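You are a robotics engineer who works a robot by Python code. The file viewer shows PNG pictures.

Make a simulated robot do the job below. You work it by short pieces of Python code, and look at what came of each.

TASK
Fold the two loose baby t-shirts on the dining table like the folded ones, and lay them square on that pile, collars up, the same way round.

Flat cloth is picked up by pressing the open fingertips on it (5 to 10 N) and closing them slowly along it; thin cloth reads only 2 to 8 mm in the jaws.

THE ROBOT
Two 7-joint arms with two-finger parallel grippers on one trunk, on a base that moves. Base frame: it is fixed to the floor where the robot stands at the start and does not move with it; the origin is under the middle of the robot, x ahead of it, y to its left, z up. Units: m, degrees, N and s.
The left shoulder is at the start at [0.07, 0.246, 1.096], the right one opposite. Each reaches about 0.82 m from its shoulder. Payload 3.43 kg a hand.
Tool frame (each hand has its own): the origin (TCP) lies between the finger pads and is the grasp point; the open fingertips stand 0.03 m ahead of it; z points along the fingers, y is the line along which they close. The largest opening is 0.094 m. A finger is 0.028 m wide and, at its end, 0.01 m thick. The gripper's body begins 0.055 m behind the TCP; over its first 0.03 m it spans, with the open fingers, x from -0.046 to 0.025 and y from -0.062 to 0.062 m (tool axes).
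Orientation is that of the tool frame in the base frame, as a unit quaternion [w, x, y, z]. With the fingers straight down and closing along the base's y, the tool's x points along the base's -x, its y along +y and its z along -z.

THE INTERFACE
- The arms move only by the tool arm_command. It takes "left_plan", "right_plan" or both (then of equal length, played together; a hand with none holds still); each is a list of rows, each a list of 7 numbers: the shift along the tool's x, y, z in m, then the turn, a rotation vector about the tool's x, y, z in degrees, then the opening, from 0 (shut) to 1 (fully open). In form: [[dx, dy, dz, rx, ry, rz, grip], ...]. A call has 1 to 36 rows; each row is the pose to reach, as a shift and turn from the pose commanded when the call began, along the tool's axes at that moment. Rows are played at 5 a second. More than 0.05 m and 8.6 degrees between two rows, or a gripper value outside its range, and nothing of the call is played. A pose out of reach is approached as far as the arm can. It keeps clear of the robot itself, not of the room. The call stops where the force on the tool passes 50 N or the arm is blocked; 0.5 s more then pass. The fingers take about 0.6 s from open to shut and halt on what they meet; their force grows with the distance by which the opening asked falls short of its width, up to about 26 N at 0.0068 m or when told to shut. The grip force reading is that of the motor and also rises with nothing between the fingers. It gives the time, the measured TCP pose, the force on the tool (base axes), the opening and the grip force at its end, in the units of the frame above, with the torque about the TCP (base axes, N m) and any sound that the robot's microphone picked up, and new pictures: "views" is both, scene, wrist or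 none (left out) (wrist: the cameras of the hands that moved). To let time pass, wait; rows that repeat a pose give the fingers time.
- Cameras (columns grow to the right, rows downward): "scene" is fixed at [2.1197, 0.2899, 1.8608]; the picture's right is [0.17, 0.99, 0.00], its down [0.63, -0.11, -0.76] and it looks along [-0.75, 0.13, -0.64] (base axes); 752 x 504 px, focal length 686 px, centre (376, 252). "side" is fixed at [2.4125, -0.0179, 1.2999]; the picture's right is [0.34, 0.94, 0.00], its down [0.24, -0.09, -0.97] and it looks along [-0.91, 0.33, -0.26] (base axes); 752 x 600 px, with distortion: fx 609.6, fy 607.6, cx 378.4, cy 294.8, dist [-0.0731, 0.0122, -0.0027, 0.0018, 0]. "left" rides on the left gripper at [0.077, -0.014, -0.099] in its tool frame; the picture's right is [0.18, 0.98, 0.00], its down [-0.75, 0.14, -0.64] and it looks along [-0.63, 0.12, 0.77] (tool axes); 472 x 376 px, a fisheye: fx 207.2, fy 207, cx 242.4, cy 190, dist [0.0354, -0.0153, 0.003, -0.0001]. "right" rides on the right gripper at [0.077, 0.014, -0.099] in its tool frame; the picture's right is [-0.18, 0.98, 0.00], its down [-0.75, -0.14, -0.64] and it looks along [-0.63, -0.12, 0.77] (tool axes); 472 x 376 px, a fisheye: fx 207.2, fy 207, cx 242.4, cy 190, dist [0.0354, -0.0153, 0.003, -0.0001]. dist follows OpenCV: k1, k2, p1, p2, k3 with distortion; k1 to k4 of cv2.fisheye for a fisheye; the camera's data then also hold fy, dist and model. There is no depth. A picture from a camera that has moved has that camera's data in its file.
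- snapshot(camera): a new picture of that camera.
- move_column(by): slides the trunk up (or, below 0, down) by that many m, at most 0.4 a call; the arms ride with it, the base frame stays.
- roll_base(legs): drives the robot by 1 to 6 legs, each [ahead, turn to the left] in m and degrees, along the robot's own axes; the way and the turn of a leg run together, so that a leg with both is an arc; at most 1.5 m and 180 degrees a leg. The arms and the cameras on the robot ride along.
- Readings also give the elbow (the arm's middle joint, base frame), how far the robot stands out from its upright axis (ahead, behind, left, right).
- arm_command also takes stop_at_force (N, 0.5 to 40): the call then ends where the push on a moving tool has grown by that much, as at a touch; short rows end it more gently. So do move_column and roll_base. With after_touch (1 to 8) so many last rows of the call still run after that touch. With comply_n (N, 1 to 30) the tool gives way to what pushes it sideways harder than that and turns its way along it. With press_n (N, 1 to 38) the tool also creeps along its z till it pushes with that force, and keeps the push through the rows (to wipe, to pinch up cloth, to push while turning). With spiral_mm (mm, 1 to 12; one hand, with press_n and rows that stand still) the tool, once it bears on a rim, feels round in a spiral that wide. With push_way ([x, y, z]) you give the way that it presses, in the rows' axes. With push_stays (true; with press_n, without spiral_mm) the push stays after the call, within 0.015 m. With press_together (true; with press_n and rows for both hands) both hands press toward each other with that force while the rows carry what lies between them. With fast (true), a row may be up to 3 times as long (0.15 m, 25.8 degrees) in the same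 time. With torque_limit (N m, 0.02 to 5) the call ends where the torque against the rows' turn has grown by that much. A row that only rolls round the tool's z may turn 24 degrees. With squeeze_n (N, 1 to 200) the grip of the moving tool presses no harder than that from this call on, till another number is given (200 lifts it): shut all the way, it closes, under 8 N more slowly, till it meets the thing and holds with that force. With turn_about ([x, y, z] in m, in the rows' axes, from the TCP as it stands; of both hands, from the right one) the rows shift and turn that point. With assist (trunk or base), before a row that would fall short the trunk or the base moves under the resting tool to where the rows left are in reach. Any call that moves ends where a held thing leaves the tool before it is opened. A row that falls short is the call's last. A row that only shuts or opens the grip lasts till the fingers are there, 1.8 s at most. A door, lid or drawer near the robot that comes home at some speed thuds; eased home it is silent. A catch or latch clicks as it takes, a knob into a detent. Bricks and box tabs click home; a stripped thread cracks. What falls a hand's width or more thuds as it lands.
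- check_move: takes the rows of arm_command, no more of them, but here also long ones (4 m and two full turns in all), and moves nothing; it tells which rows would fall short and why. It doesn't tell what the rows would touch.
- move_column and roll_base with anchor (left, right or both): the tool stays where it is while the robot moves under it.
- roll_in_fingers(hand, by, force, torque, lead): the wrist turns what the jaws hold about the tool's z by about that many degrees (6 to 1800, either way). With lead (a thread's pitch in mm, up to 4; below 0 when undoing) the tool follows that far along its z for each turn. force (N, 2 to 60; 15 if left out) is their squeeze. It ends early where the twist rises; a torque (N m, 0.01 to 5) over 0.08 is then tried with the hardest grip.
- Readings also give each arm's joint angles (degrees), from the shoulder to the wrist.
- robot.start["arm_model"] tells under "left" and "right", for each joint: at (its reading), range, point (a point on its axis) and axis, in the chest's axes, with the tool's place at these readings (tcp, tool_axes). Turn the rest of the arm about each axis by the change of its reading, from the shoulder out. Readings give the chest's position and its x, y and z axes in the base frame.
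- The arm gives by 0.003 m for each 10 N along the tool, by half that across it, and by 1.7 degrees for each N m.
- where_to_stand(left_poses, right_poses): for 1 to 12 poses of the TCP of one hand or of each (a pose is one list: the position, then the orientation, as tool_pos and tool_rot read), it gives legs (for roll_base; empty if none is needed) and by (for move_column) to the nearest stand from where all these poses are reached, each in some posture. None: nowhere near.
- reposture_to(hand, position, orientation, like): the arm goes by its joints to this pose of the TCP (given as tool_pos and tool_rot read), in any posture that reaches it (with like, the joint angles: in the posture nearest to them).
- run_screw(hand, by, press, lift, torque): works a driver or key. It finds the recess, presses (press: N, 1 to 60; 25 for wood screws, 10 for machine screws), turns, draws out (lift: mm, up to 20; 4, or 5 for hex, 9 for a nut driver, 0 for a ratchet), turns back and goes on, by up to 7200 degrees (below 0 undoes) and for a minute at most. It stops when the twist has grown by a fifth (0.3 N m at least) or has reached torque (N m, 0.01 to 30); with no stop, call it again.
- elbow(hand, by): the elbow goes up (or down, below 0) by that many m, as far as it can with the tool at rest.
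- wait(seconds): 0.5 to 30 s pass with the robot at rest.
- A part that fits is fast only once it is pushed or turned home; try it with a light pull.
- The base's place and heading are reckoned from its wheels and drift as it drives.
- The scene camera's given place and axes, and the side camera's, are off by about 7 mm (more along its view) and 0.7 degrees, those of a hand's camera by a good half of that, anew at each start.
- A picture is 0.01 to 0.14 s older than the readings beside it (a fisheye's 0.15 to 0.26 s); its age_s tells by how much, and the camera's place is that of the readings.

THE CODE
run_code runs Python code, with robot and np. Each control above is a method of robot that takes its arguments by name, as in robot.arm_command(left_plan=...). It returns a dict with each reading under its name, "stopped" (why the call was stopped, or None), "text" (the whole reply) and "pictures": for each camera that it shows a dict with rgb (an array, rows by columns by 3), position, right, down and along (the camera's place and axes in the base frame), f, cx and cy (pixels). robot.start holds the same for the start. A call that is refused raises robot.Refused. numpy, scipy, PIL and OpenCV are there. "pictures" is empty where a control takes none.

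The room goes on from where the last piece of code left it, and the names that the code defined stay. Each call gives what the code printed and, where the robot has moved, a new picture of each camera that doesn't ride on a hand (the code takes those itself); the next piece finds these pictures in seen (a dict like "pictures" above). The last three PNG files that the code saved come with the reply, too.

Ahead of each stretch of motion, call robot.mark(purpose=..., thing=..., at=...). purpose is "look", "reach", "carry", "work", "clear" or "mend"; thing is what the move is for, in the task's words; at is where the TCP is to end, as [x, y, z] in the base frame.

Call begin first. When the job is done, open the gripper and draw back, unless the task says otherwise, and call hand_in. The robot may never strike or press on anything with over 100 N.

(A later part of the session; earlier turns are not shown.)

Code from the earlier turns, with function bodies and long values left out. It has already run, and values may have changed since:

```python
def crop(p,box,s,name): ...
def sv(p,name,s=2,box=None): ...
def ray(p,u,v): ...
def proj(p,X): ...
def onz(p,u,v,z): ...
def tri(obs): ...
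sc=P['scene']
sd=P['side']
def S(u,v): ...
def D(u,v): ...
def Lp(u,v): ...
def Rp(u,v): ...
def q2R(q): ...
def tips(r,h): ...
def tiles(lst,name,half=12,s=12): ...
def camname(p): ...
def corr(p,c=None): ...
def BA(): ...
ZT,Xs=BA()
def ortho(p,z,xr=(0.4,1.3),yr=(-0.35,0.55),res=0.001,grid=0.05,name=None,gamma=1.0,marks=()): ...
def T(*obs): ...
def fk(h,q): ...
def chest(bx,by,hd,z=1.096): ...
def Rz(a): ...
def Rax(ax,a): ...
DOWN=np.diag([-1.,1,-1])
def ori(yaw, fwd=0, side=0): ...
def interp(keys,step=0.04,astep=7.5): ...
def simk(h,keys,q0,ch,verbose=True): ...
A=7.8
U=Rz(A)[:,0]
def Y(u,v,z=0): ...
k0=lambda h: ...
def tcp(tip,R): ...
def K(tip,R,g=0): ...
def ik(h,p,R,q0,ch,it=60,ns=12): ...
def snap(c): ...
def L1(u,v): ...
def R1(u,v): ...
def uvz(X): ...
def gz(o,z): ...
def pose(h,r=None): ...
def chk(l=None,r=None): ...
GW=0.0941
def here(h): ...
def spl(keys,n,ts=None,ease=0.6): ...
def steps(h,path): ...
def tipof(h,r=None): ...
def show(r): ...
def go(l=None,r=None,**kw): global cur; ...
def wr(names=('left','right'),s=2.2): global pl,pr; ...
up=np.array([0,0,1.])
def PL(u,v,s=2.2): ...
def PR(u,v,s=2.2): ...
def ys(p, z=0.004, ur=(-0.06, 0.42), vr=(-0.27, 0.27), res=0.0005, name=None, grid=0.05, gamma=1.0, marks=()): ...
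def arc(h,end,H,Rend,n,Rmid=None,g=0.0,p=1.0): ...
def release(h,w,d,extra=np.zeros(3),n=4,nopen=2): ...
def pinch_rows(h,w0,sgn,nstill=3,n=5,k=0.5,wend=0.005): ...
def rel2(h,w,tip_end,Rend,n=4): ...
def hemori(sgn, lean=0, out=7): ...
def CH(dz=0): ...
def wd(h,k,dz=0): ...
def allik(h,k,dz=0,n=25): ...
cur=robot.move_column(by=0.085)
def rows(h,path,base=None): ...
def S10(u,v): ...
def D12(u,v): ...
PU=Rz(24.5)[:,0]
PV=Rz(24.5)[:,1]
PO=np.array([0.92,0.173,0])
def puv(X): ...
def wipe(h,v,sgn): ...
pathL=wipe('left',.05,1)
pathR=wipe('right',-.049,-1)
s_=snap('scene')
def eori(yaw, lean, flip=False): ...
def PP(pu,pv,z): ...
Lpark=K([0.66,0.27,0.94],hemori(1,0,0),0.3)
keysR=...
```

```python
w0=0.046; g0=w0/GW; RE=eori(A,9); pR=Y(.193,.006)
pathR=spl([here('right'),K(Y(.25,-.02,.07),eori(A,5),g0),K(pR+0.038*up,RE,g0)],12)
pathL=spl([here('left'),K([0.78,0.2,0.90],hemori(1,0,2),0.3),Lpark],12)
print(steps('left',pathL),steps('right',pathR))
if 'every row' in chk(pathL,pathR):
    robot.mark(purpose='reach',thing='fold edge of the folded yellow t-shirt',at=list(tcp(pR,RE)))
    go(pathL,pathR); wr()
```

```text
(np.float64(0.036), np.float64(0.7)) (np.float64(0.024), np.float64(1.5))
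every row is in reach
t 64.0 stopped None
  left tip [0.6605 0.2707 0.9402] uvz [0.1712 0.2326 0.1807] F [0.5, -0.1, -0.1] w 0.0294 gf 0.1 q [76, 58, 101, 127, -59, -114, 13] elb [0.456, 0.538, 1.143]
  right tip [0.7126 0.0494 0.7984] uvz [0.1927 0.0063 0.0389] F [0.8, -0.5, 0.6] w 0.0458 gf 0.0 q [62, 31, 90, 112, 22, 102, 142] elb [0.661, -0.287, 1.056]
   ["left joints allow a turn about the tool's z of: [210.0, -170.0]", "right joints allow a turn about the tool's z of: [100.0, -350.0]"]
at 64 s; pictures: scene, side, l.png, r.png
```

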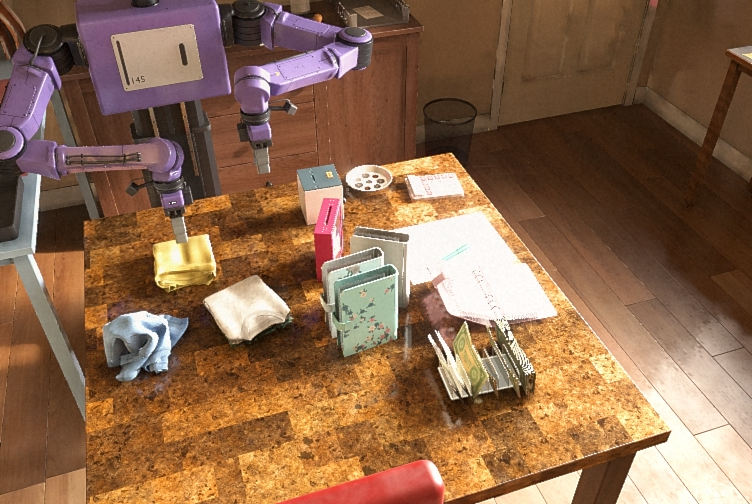

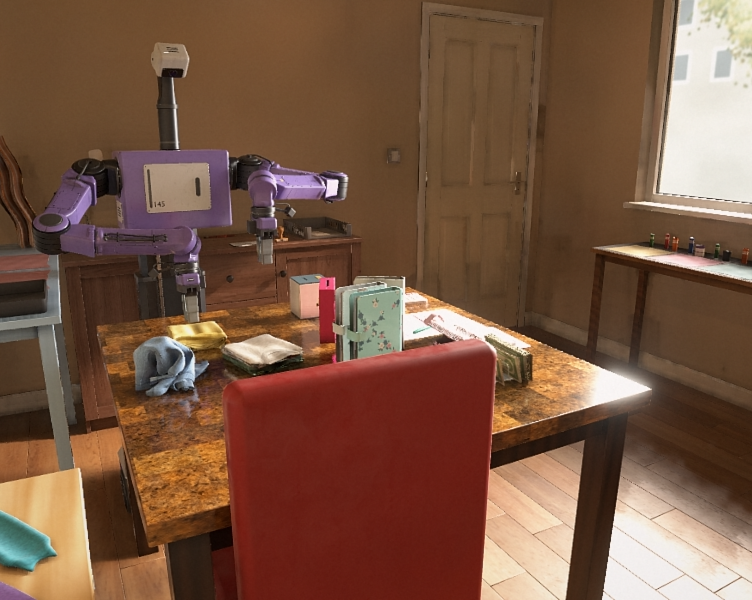

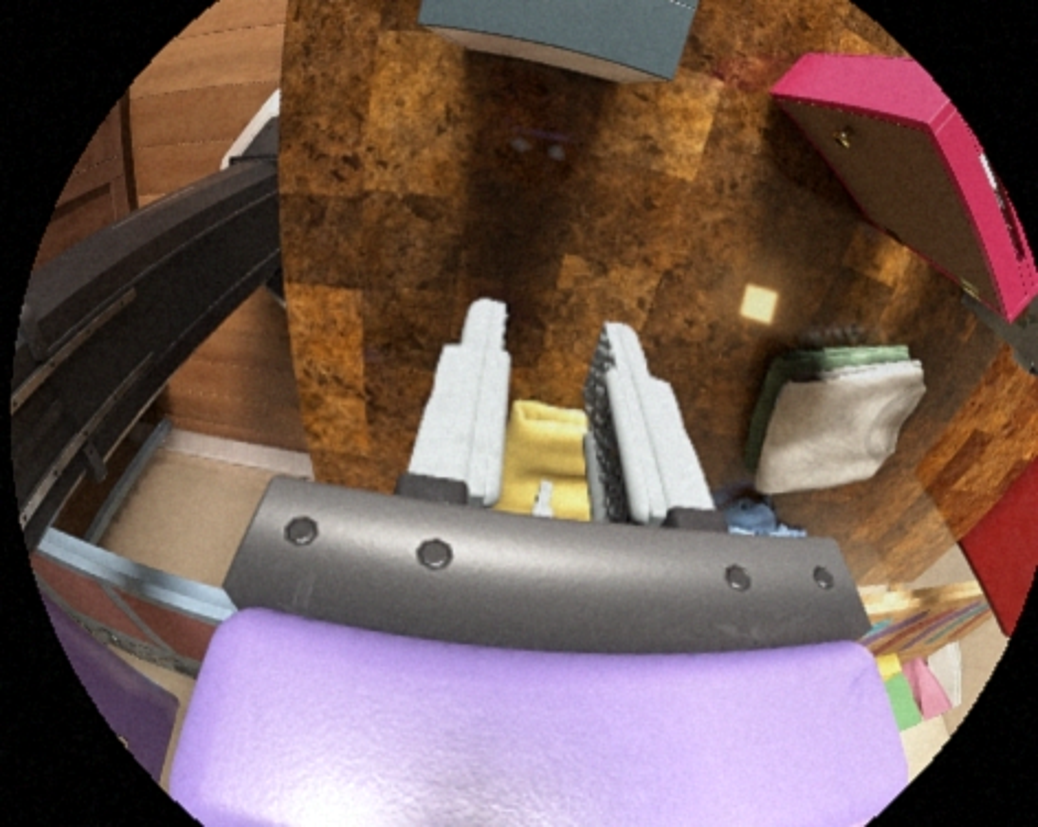

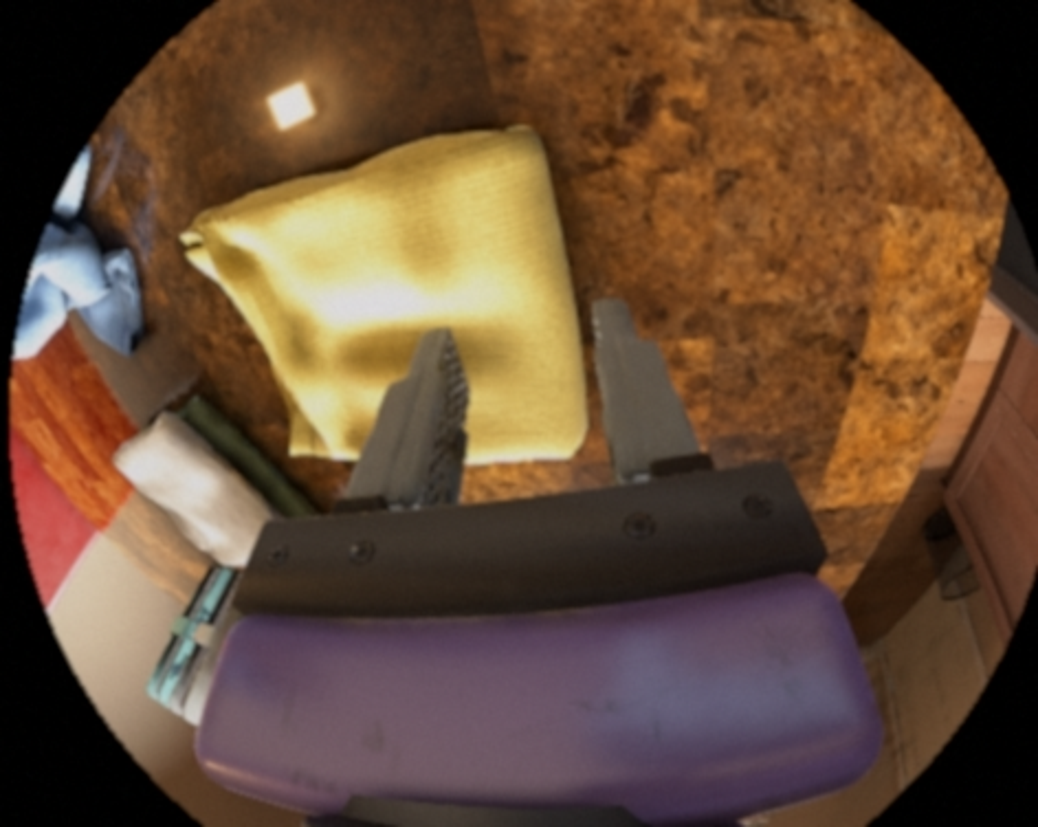

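```python
m=[uvz(gz(o,ZT+0.012)) for o in (PR(540,135),PR(582,330),PR(585,440),PR(500,130),PR(520,461))]; print(m)
pR=Y(m[1][0]-0.003+0.023,(m[3][1]+m[4][1])/2); print(uvz(pR))
def pinch2(h,w0,sgn,nstill=4,n=7,k=0.5,wend=0.008):
    p,R=pose(h); y=R[:,1]
    ws=[w0]*(nstill+1)+list(np.linspace(w0,0.012,n)[1:])+[0.0,0.0]; out=[]
    for i,w in enumerate(ws):
        wl=0.4*w+0.6*ws[min(i+1,len(ws)-1)]
        out.append((p+sgn*y*k*(w0-max(wl,wend)),R,w/GW))
    return out
go(None,spl([here('right'),K(pR+0.013*up,RE,g0)],4))
sR=int(np.sign(pose('right')[1][:,1]@U))
go(None,pinch2('right',w0,sR),press_n=7); wr(('right',))
s_=snap('scene'); sv(s_,'a.png',10,(135,215,240,300)); sd_=snap('side'); sv(sd_,'b.png',10,(150,300,260,365))
```

```text
[array([ 0.1813, -0.0613,  0.012 ]), array([0.1779, 0.0135, 0.012 ]), array([0.1833, 0.0722, 0.012 ]), array([ 0.1939, -0.0654,  0.012 ]), array([0.2176, 0.0854, 0.012 ])]
[0.1979 0.01   0.    ]
t 65.2 stopped None
  left tip [0.6606 0.2706 0.9401] uvz [0.1712 0.2325 0.1806] F [0.4, -0.3, -0.4] w 0.0294 gf 0.1 q [76, 58, 101, 127, -59, -114, 13] elb [0.457, 0.538, 1.143]
  right tip [0.717  0.0538 0.7723] uvz [0.1977 0.0101 0.0128] F [0.6, -0.6, 0.9] w 0.0458 gf 0.1 q [59, 30, 89, 108, 20, 98, 143] elb [0.656, -0.282, 1.043]
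   ["right joints allow a turn about the tool's z of: [90.0, -360.0]"]
t 68.2 stopped None
  left tip [0.66   0.2706 0.9403] uvz [0.1707 0.2326 0.1808] F [0.5, 0.1, -0.1] w 0.0294 gf 0.1 q [76, 58, 101, 127, -59, -114, 13] elb [0.457, 0.538, 1.143]
  right tip [0.736  0.0568 0.7685] uvz [0.2169 0.0104 0.009 ] F [-1.2, -0.4, 6.0] w 0.0088 gf 26.2 q [59, 29, 90, 104, 22, 97, 141] elb [0.658, -0.277, 1.043]
   ["right joints allow a turn about the tool's z of: [90.0, -350.0]"]
at 70 s; pictures: scene, side, r.png, a.png, b.png
```

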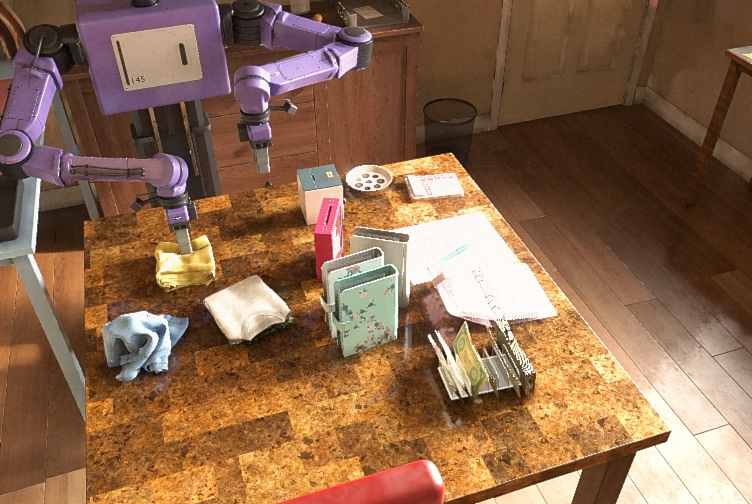

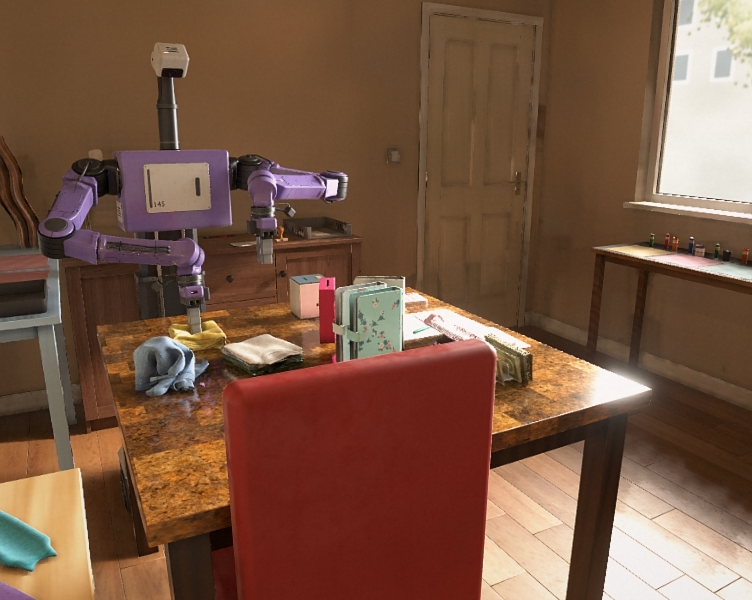

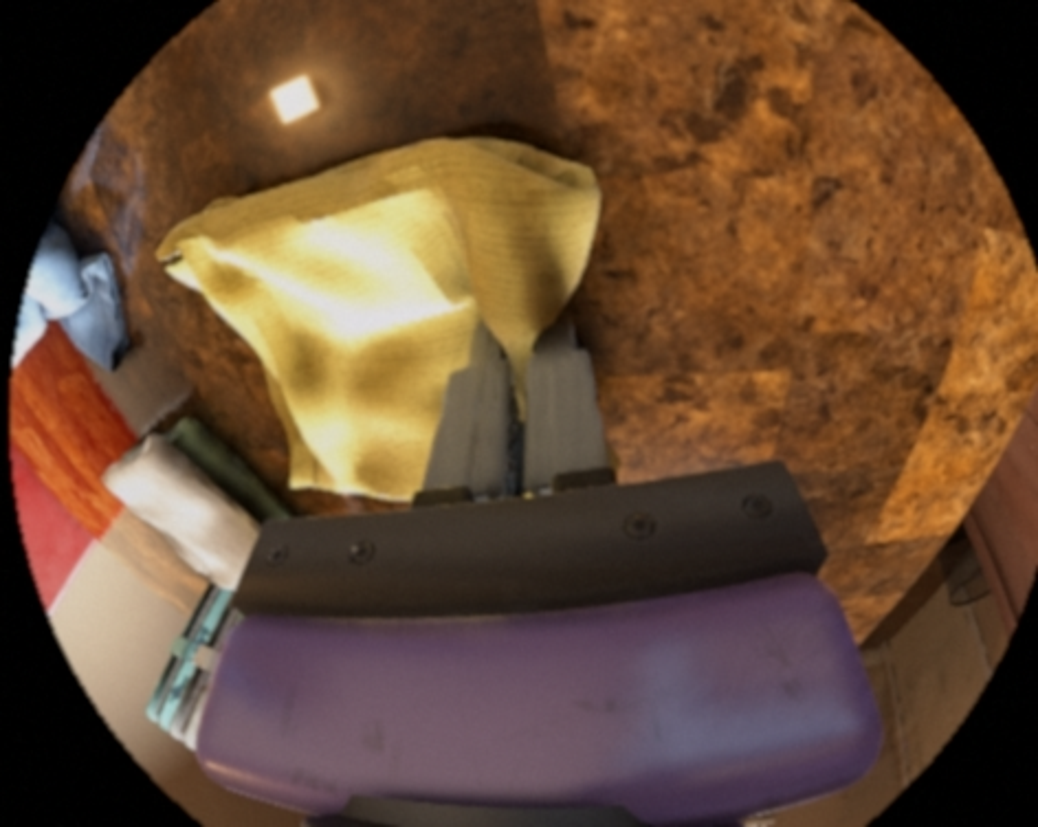

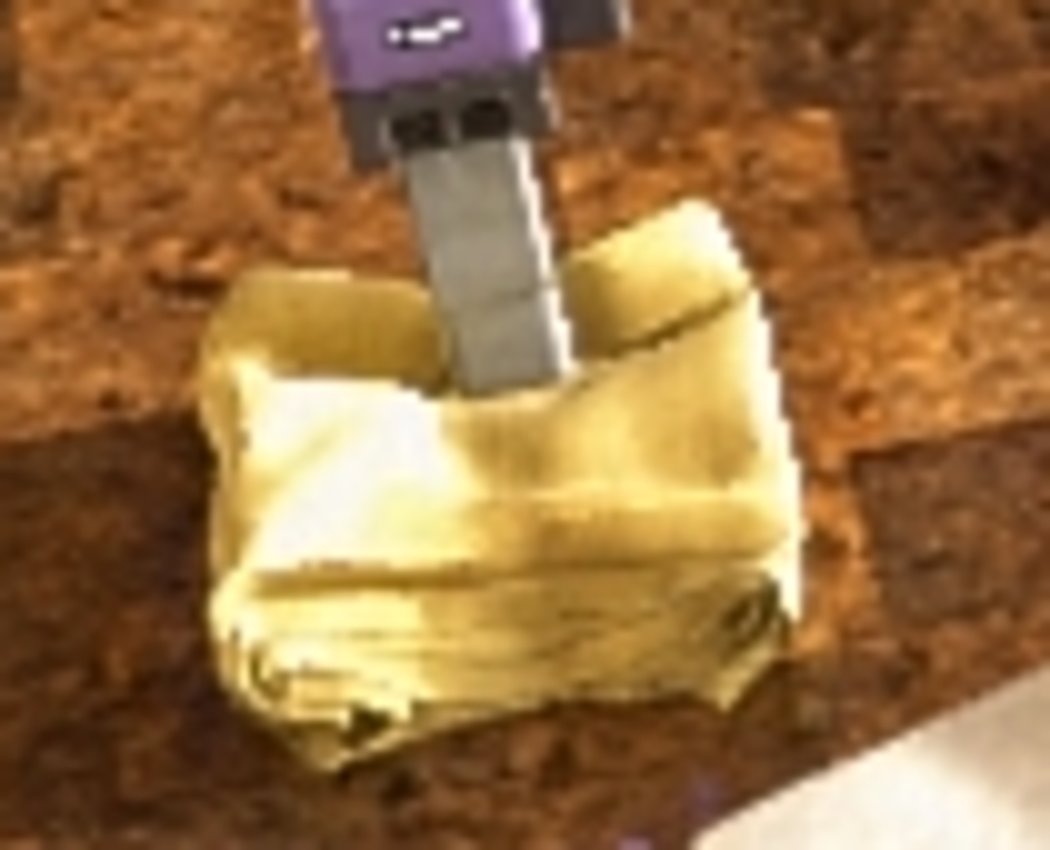

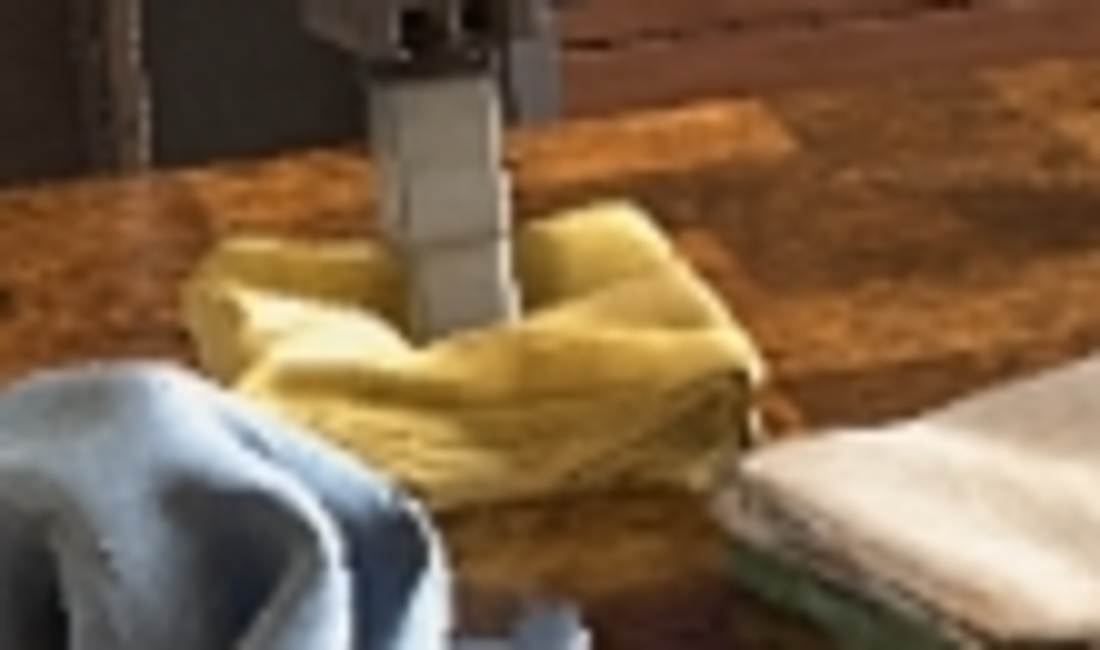

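```python
pathR=spl([here('right'),K(Y(.235,.01,.07),eori(A,9)),K(Y(.275,.012,.14),eori(A,5)),K(Y(.30,.015,.205),eori(A+10,0))],16,ease=0.5)
print(steps('right',pathR))
if 'every row' in chk(None,pathR):
    robot.mark(purpose='carry',thing='folded yellow t-shirt to the pile',at=list(tcp(PP(.03,0,.05),eori(24.5,60,True))))
    go(None,pathR); wr(('right',))
    s_=snap('scene'); sv(s_,'a.png',7,(110,170,260,310)); sd_=snap('side'); sv(sd_,'b.png',8,(140,250,280,365))
```

```text
(np.float64(0.02), np.float64(2.7))
every row is in reach
t 77.5 stopped None
  left tip [0.6607 0.2706 0.9401] uvz [0.1713 0.2325 0.1806] F [0.5, 0.0, -0.4] w 0.0294 gf 0.2 q [76, 58, 101, 127, -59, -114, 13] elb [0.457, 0.538, 1.143]
  right tip [0.8195 0.0729 0.9619] uvz [0.3019 0.0151 0.2024] F [0.0, 0.1, -0.5] w 0.008 gf 24.6 q [84, 23, 97, 88, 46, 116, 108] elb [0.7, -0.239, 1.158]
   ["right joints allow a turn about the tool's z of: [110.0, -290.0]"]
at 78 s; pictures: scene, side, r.png, a.png, b.png
```

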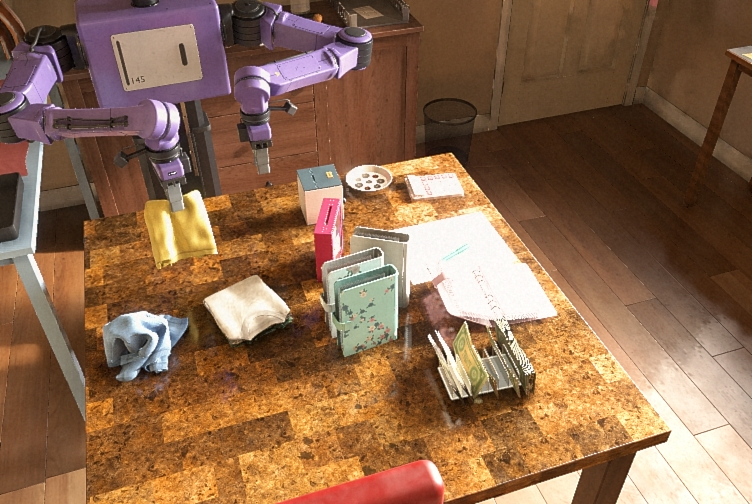

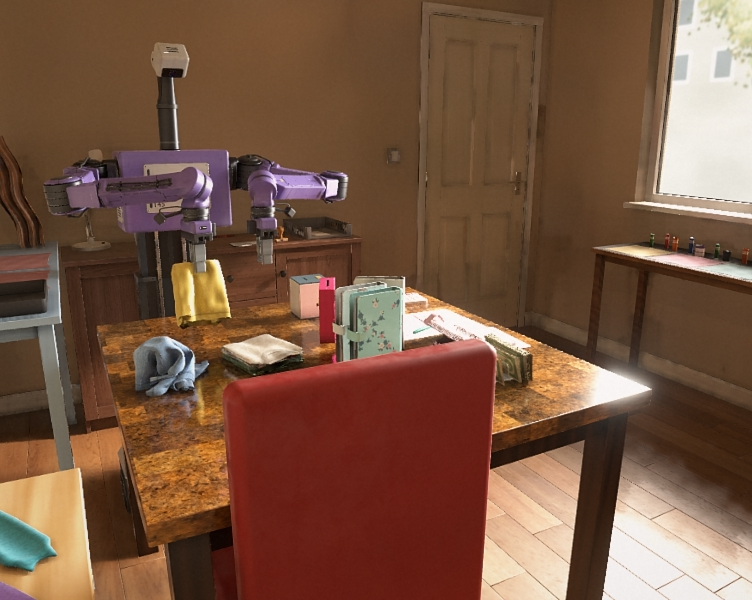

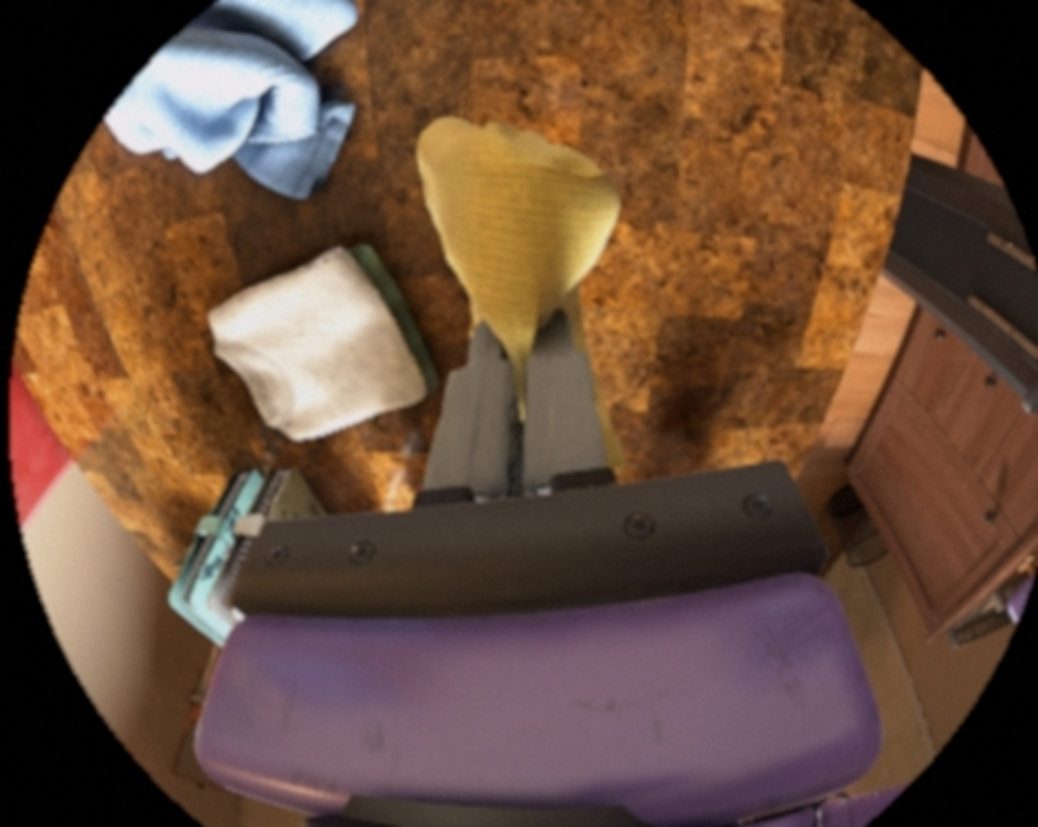

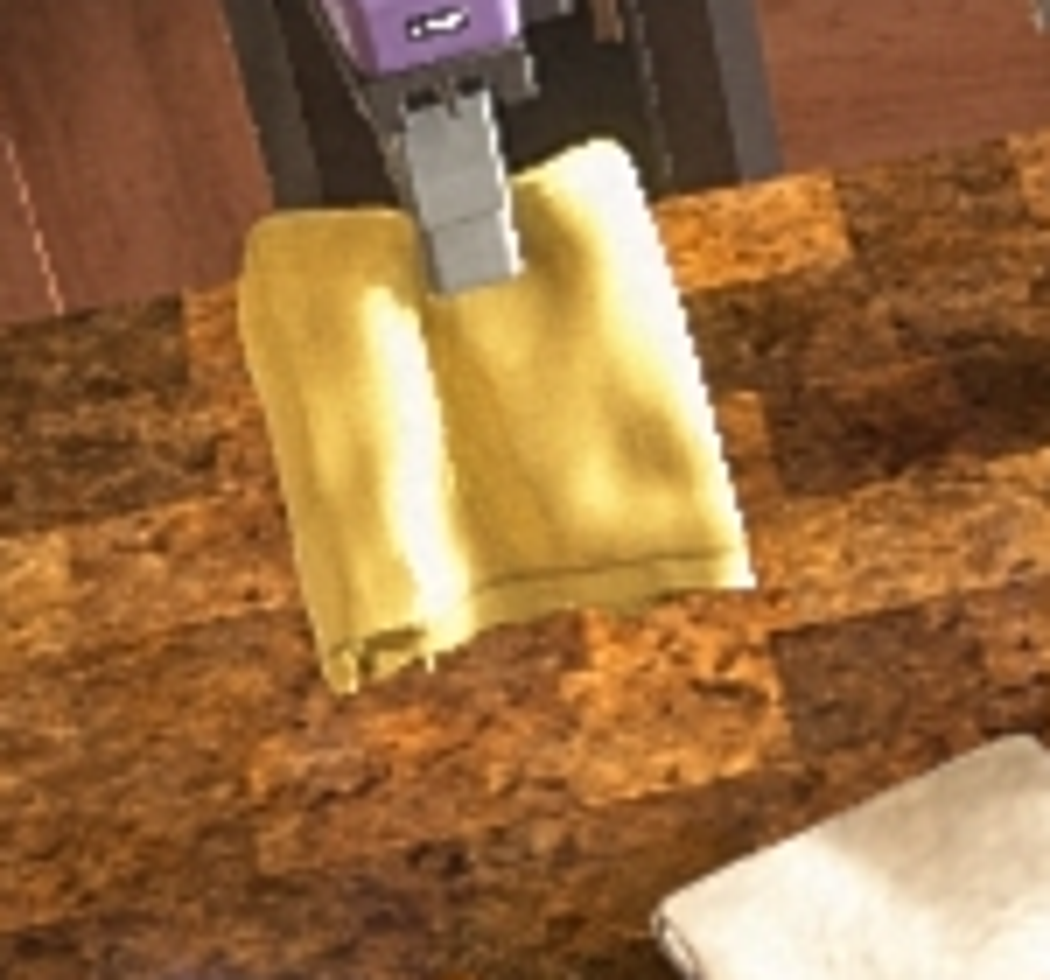

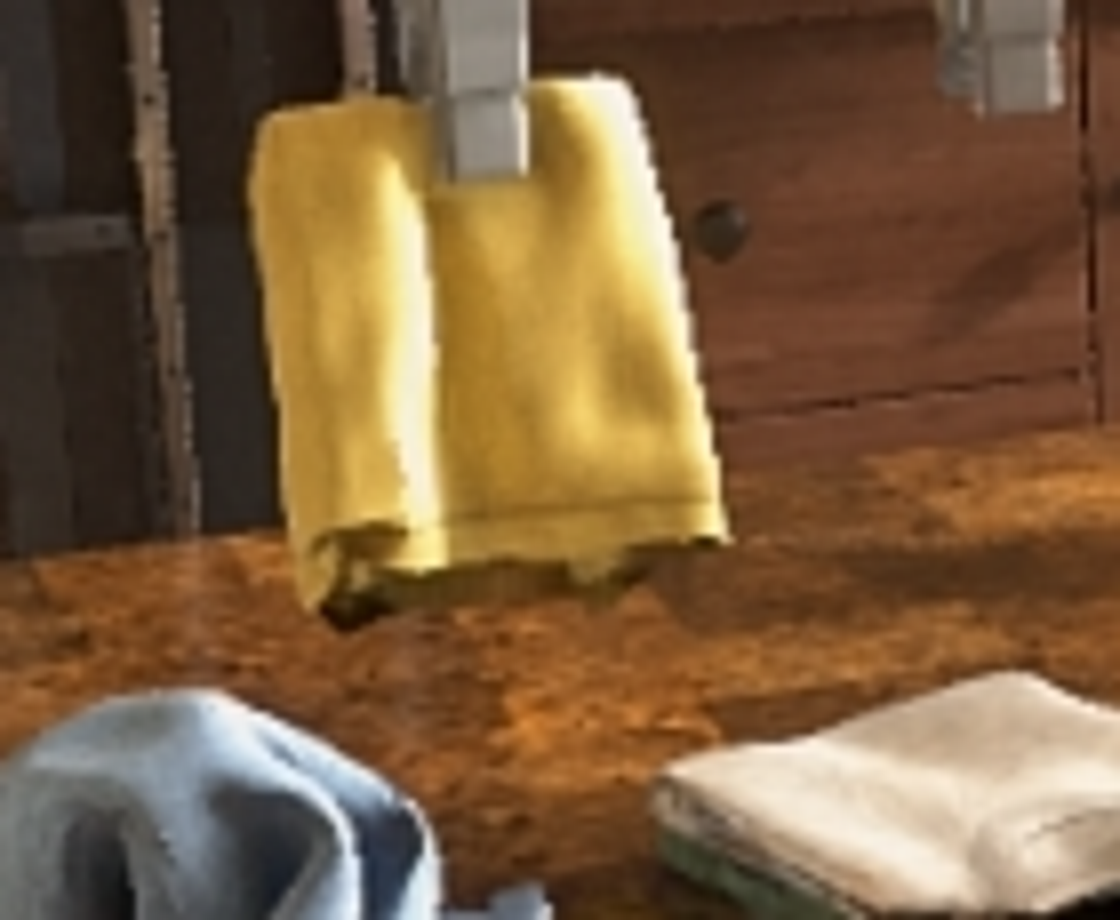

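```python
def Sx(u,v): return (s_,110+u/7,170+v/7)
def Dx(u,v): return (sd_,140+u/8,250+v/8)
for n,a,b in [('hemL',(754,585),(729,543)),('hemR',(335,680),(305,600)),('topL',(610,142),(615,76)),('topR',(255,220),(262,118))]:
    X,e=T(Sx(*a),Dx(*b)); print(n,(X-tipof('right')).round(3),e)
pathR=spl([here('right'),K(Y(.31,.025,.215),eori(A+90,0)),K(Y(.33,.05,.215),eori(A+170,-10)),K(PP(.0,-.015,.212),eori(24.5,25,True)),K(PP(.085,0,.205),eori(24.5,55,True))],36,ease=0.15)
print(steps('right',pathR))
if 'every row' in chk(None,pathR):
    go(None,pathR); wr(('right',))
    s_=snap('scene'); sv(s_,'a.png',7,(160,190,320,360)); sd_=snap('side'); sv(sd_,'b.png',8,(180,250,330,385))
```

```text
hemL [ 0.018  0.072 -0.126] [0.0005, 0.0005]
hemR [ 0.042 -0.064 -0.125] [0.0003, 0.0003]
topL [-0.032  0.05   0.023] [0.0006, 0.0006]
topR [-0.016 -0.063  0.019] [0.0004, 0.0004]
(np.float64(0.022), np.float64(7.1))
every row is in reach
t 86.0 stopped None
  left tip [0.6606 0.2706 0.9403] uvz [0.1712 0.2325 0.1808] F [0.1, -0.2, 0.2] w 0.0294 gf 0.0 q [74, 58, 103, 127, -58, -116, 14] elb [0.456, 0.538, 1.136]
  right tip [0.9966 0.2077 0.9643] uvz [0.4956 0.1246 0.2048] F [1.7, -1.1, 0.0] w 0.0063 gf 20.5 q [88, 9, 77, 70, 24, 55, -30] elb [0.7, -0.168, 1.163]
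   ["right joints allow a turn about the tool's z of: [250.0, -190.0]"]
at 88 s; pictures: scene, side, r.png, a.png, b.png
```

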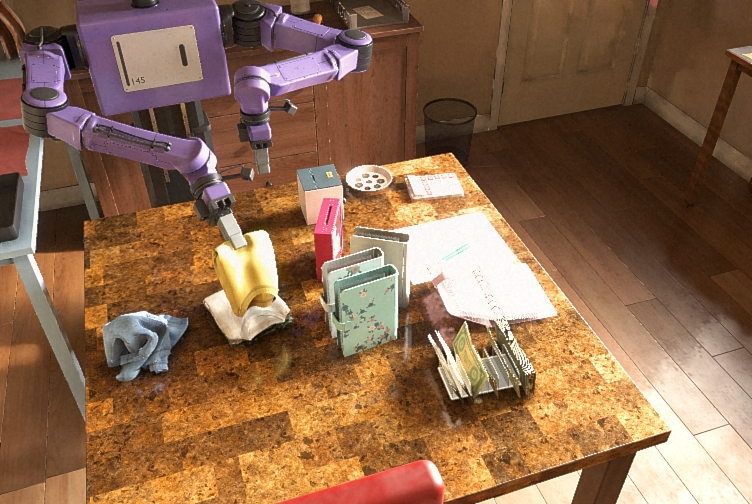

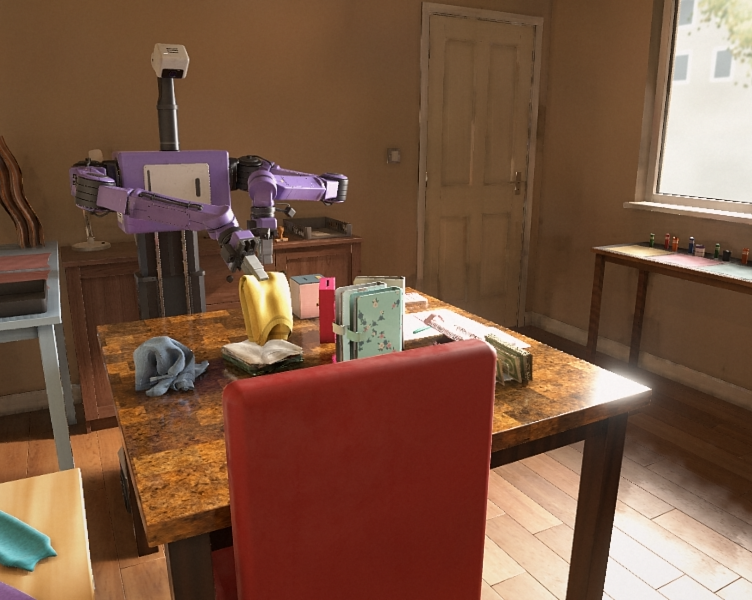

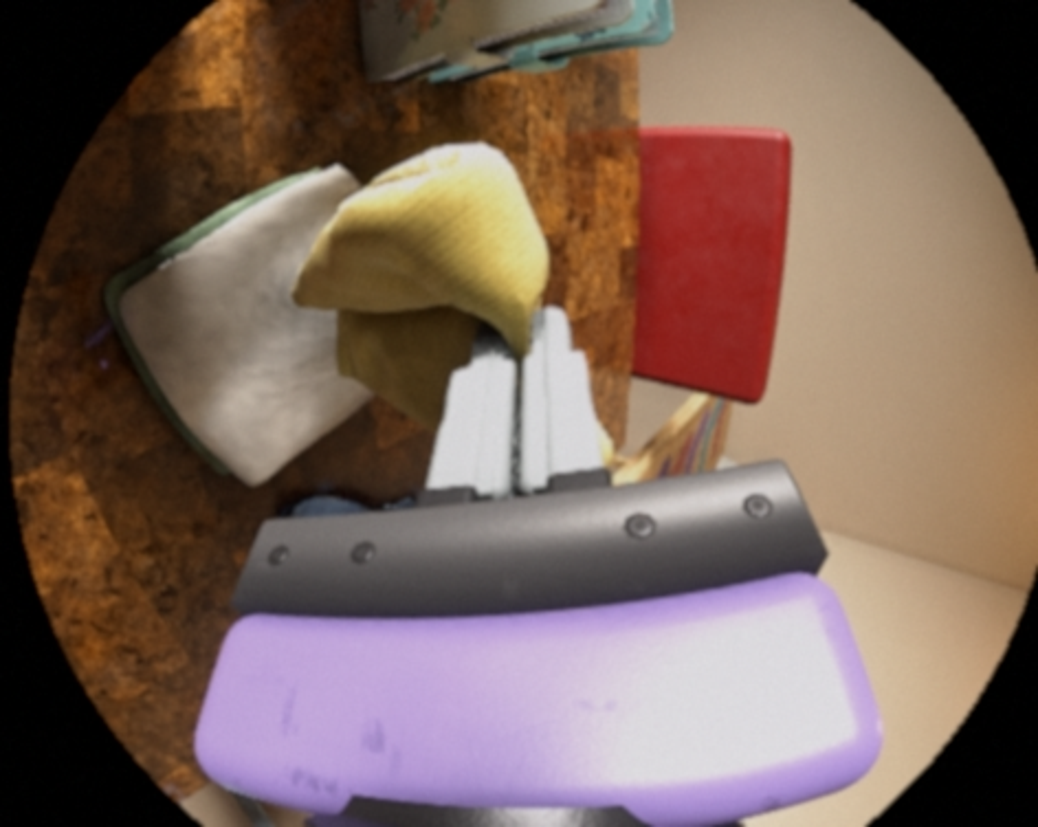

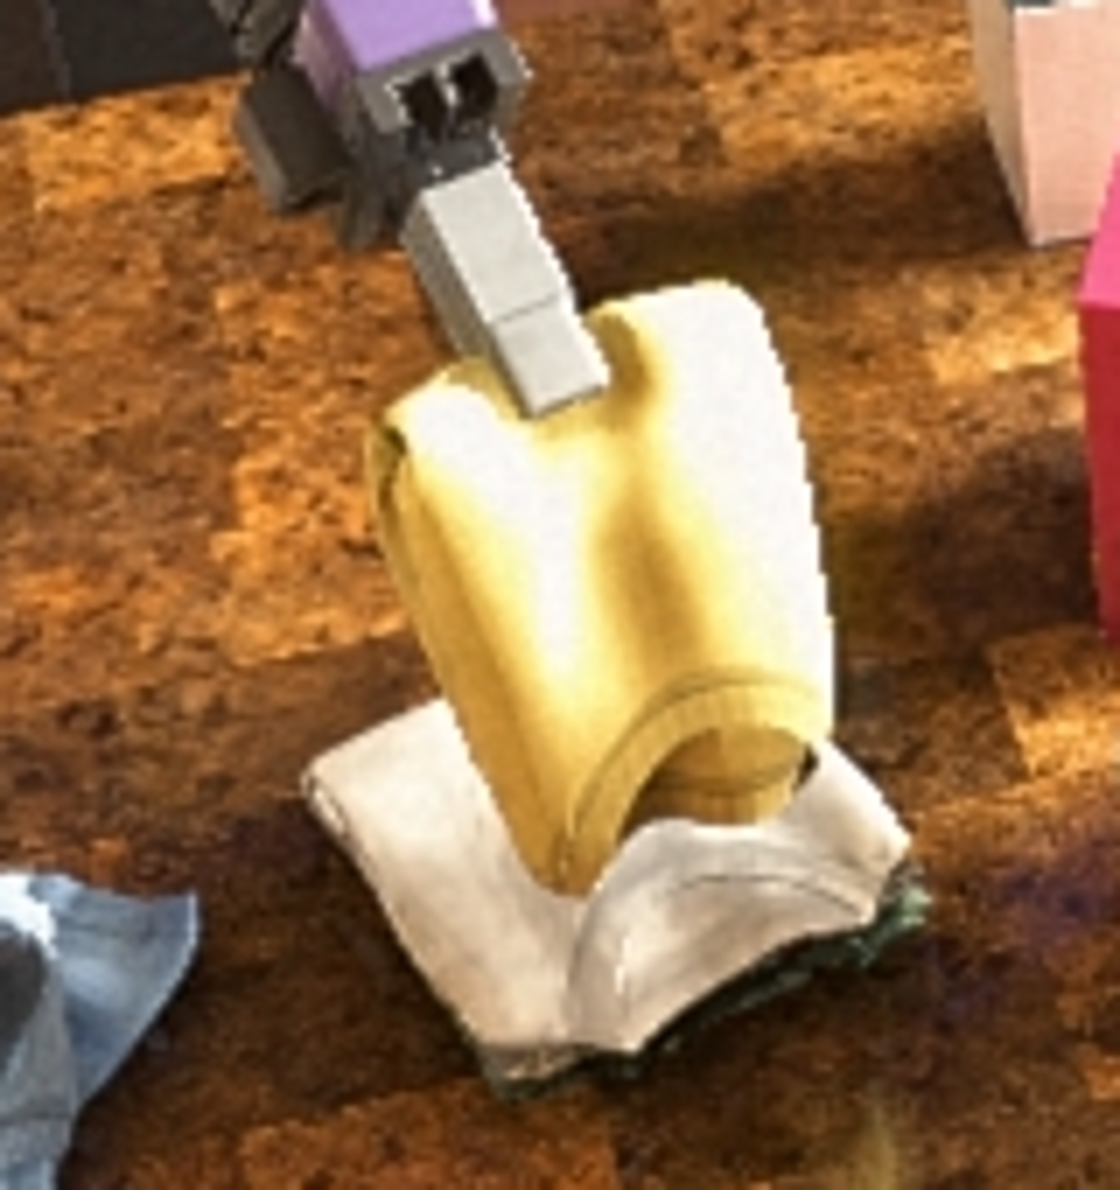

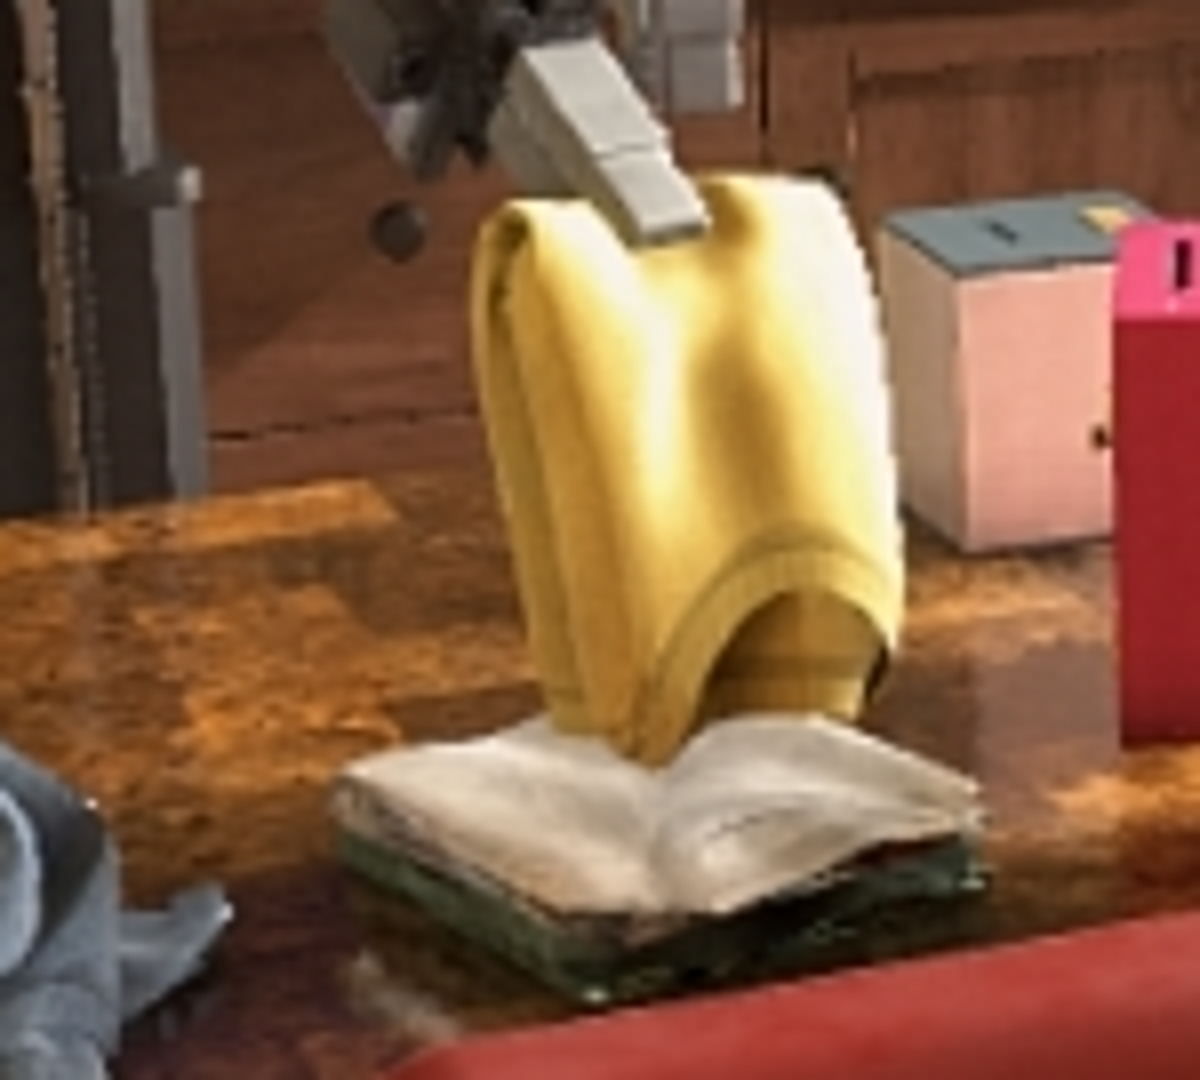

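```python
def Sx(u,v): return (s_,160+u/7,190+v/7)
def Dx(u,v): return (sd_,180+u/8,250+v/8)
print('tip',puv(tipof('right')))
for n,a,b in [('collarR',(575,895),(655,770)),('collarL',(832,735),(897,655)),('neckfront',(735,728),(805,595)),('hemLish',(790,800),(855,715)),('topL',(735,285),(820,180)),('topR',(385,425),(505,210))]:
    X,e=T(Sx(*a),Dx(*b)); print(n,puv(X),e)
sv(pr,'r.png',6,(120,50,300,230))
```

```text
tip [ 8.410e-02 -2.000e-04  2.048e-01]
collarR [ 0.124  -0.0363  0.0615] [0.0006, 0.0006]
collarL [0.12   0.0563 0.0751] [0.0012, 0.0012]
neckfront [0.1261 0.0206 0.103 ] [0.0027, 0.0027]
hemLish [0.1242 0.0371 0.0611] [0.0015, 0.0015]
topL [0.0682 0.0691 0.2147] [0.0007, 0.0007]
topR [ 0.0807 -0.0506  0.2259] [0.0002, 0.0002]
at 88 s; pictures: r.png
```

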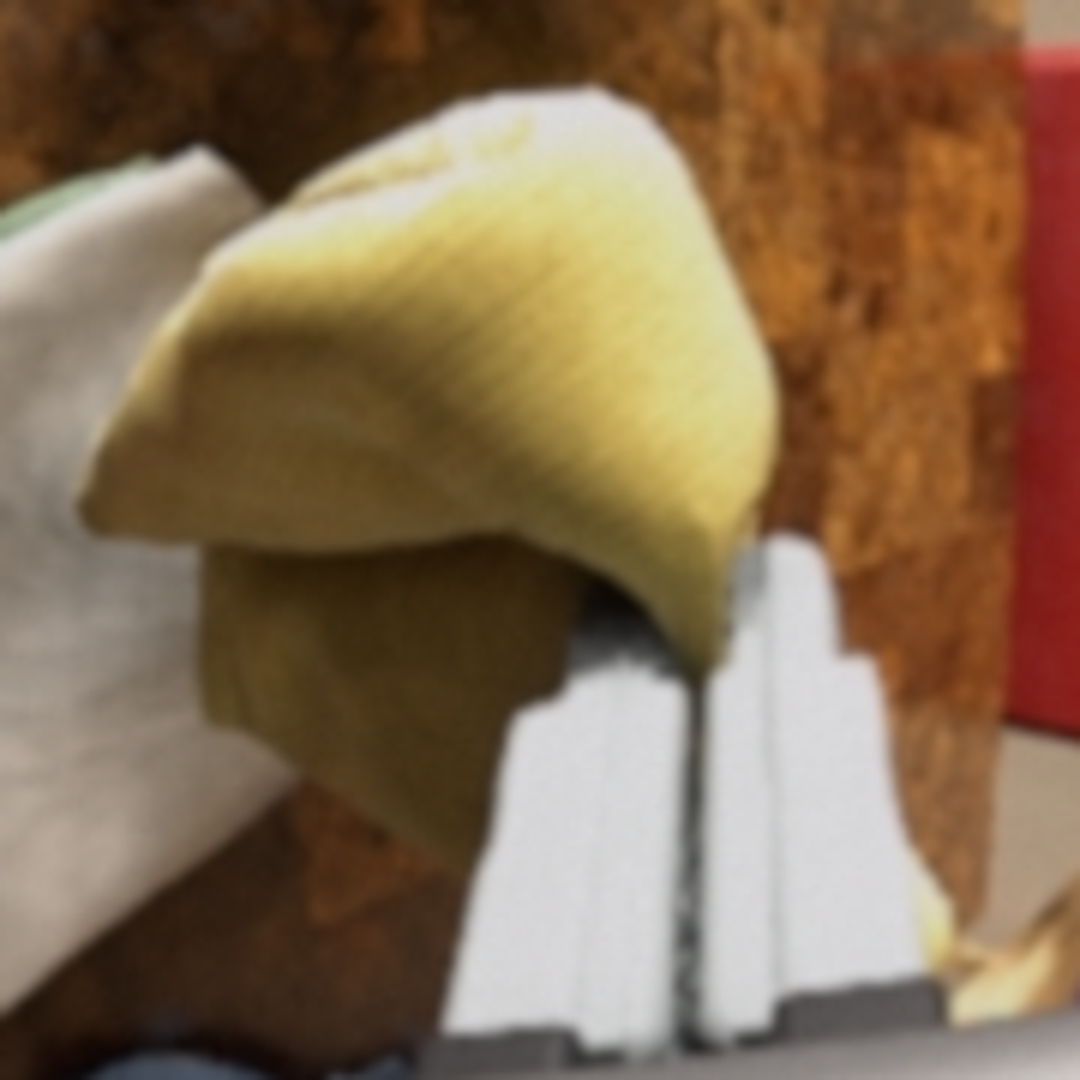

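```python
pv=-0.008
EO=lambda lean: eori(24.5,lean,True)
keys=[here('right'),K(PP(.122,pv,.197),EO(62)),K(PP(.128,pv,.18),EO(64)),K(PP(.098,pv,.163),EO(65)),K(PP(.064,pv,.135),EO(66)),K(PP(.035,pv,.098),EO(68)),K(PP(.018,pv,.066),EO(70))]
pathR=spl(keys,24,ease=0.4)
print(steps('right',pathR))
if 'every row' in chk(None,pathR):
    go(None,pathR); wr(('right',))
    s_=snap('scene'); sv(s_,'a.png',8,(170,230,310,360)); sd_=snap('side'); sv(sd_,'b.png',9,(190,290,320,385))
```

```text
(np.float64(0.015), np.float64(1.4))
every row is in reach
t 92.9 stopped None
  left tip [0.6606 0.2707 0.9401] uvz [0.1713 0.2326 0.1806] F [0.1, -0.2, 0.3] w 0.0294 gf 0.1 q [73, 58, 103, 127, -59, -116, 14] elb [0.456, 0.538, 1.138]
  right tip [0.9399 0.1733 0.826 ] uvz [0.4348 0.0982 0.0665] F [1.8, -0.8, 0.2] w 0.0063 gf 20.5 q [69, 13, 70, 76, -28, 61, 4] elb [0.679, -0.196, 1.067]
   ["right joints allow a turn about the tool's z of: [230.0, -230.0]"]
at 93 s; pictures: scene, side, r.png, a.png, b.png
```

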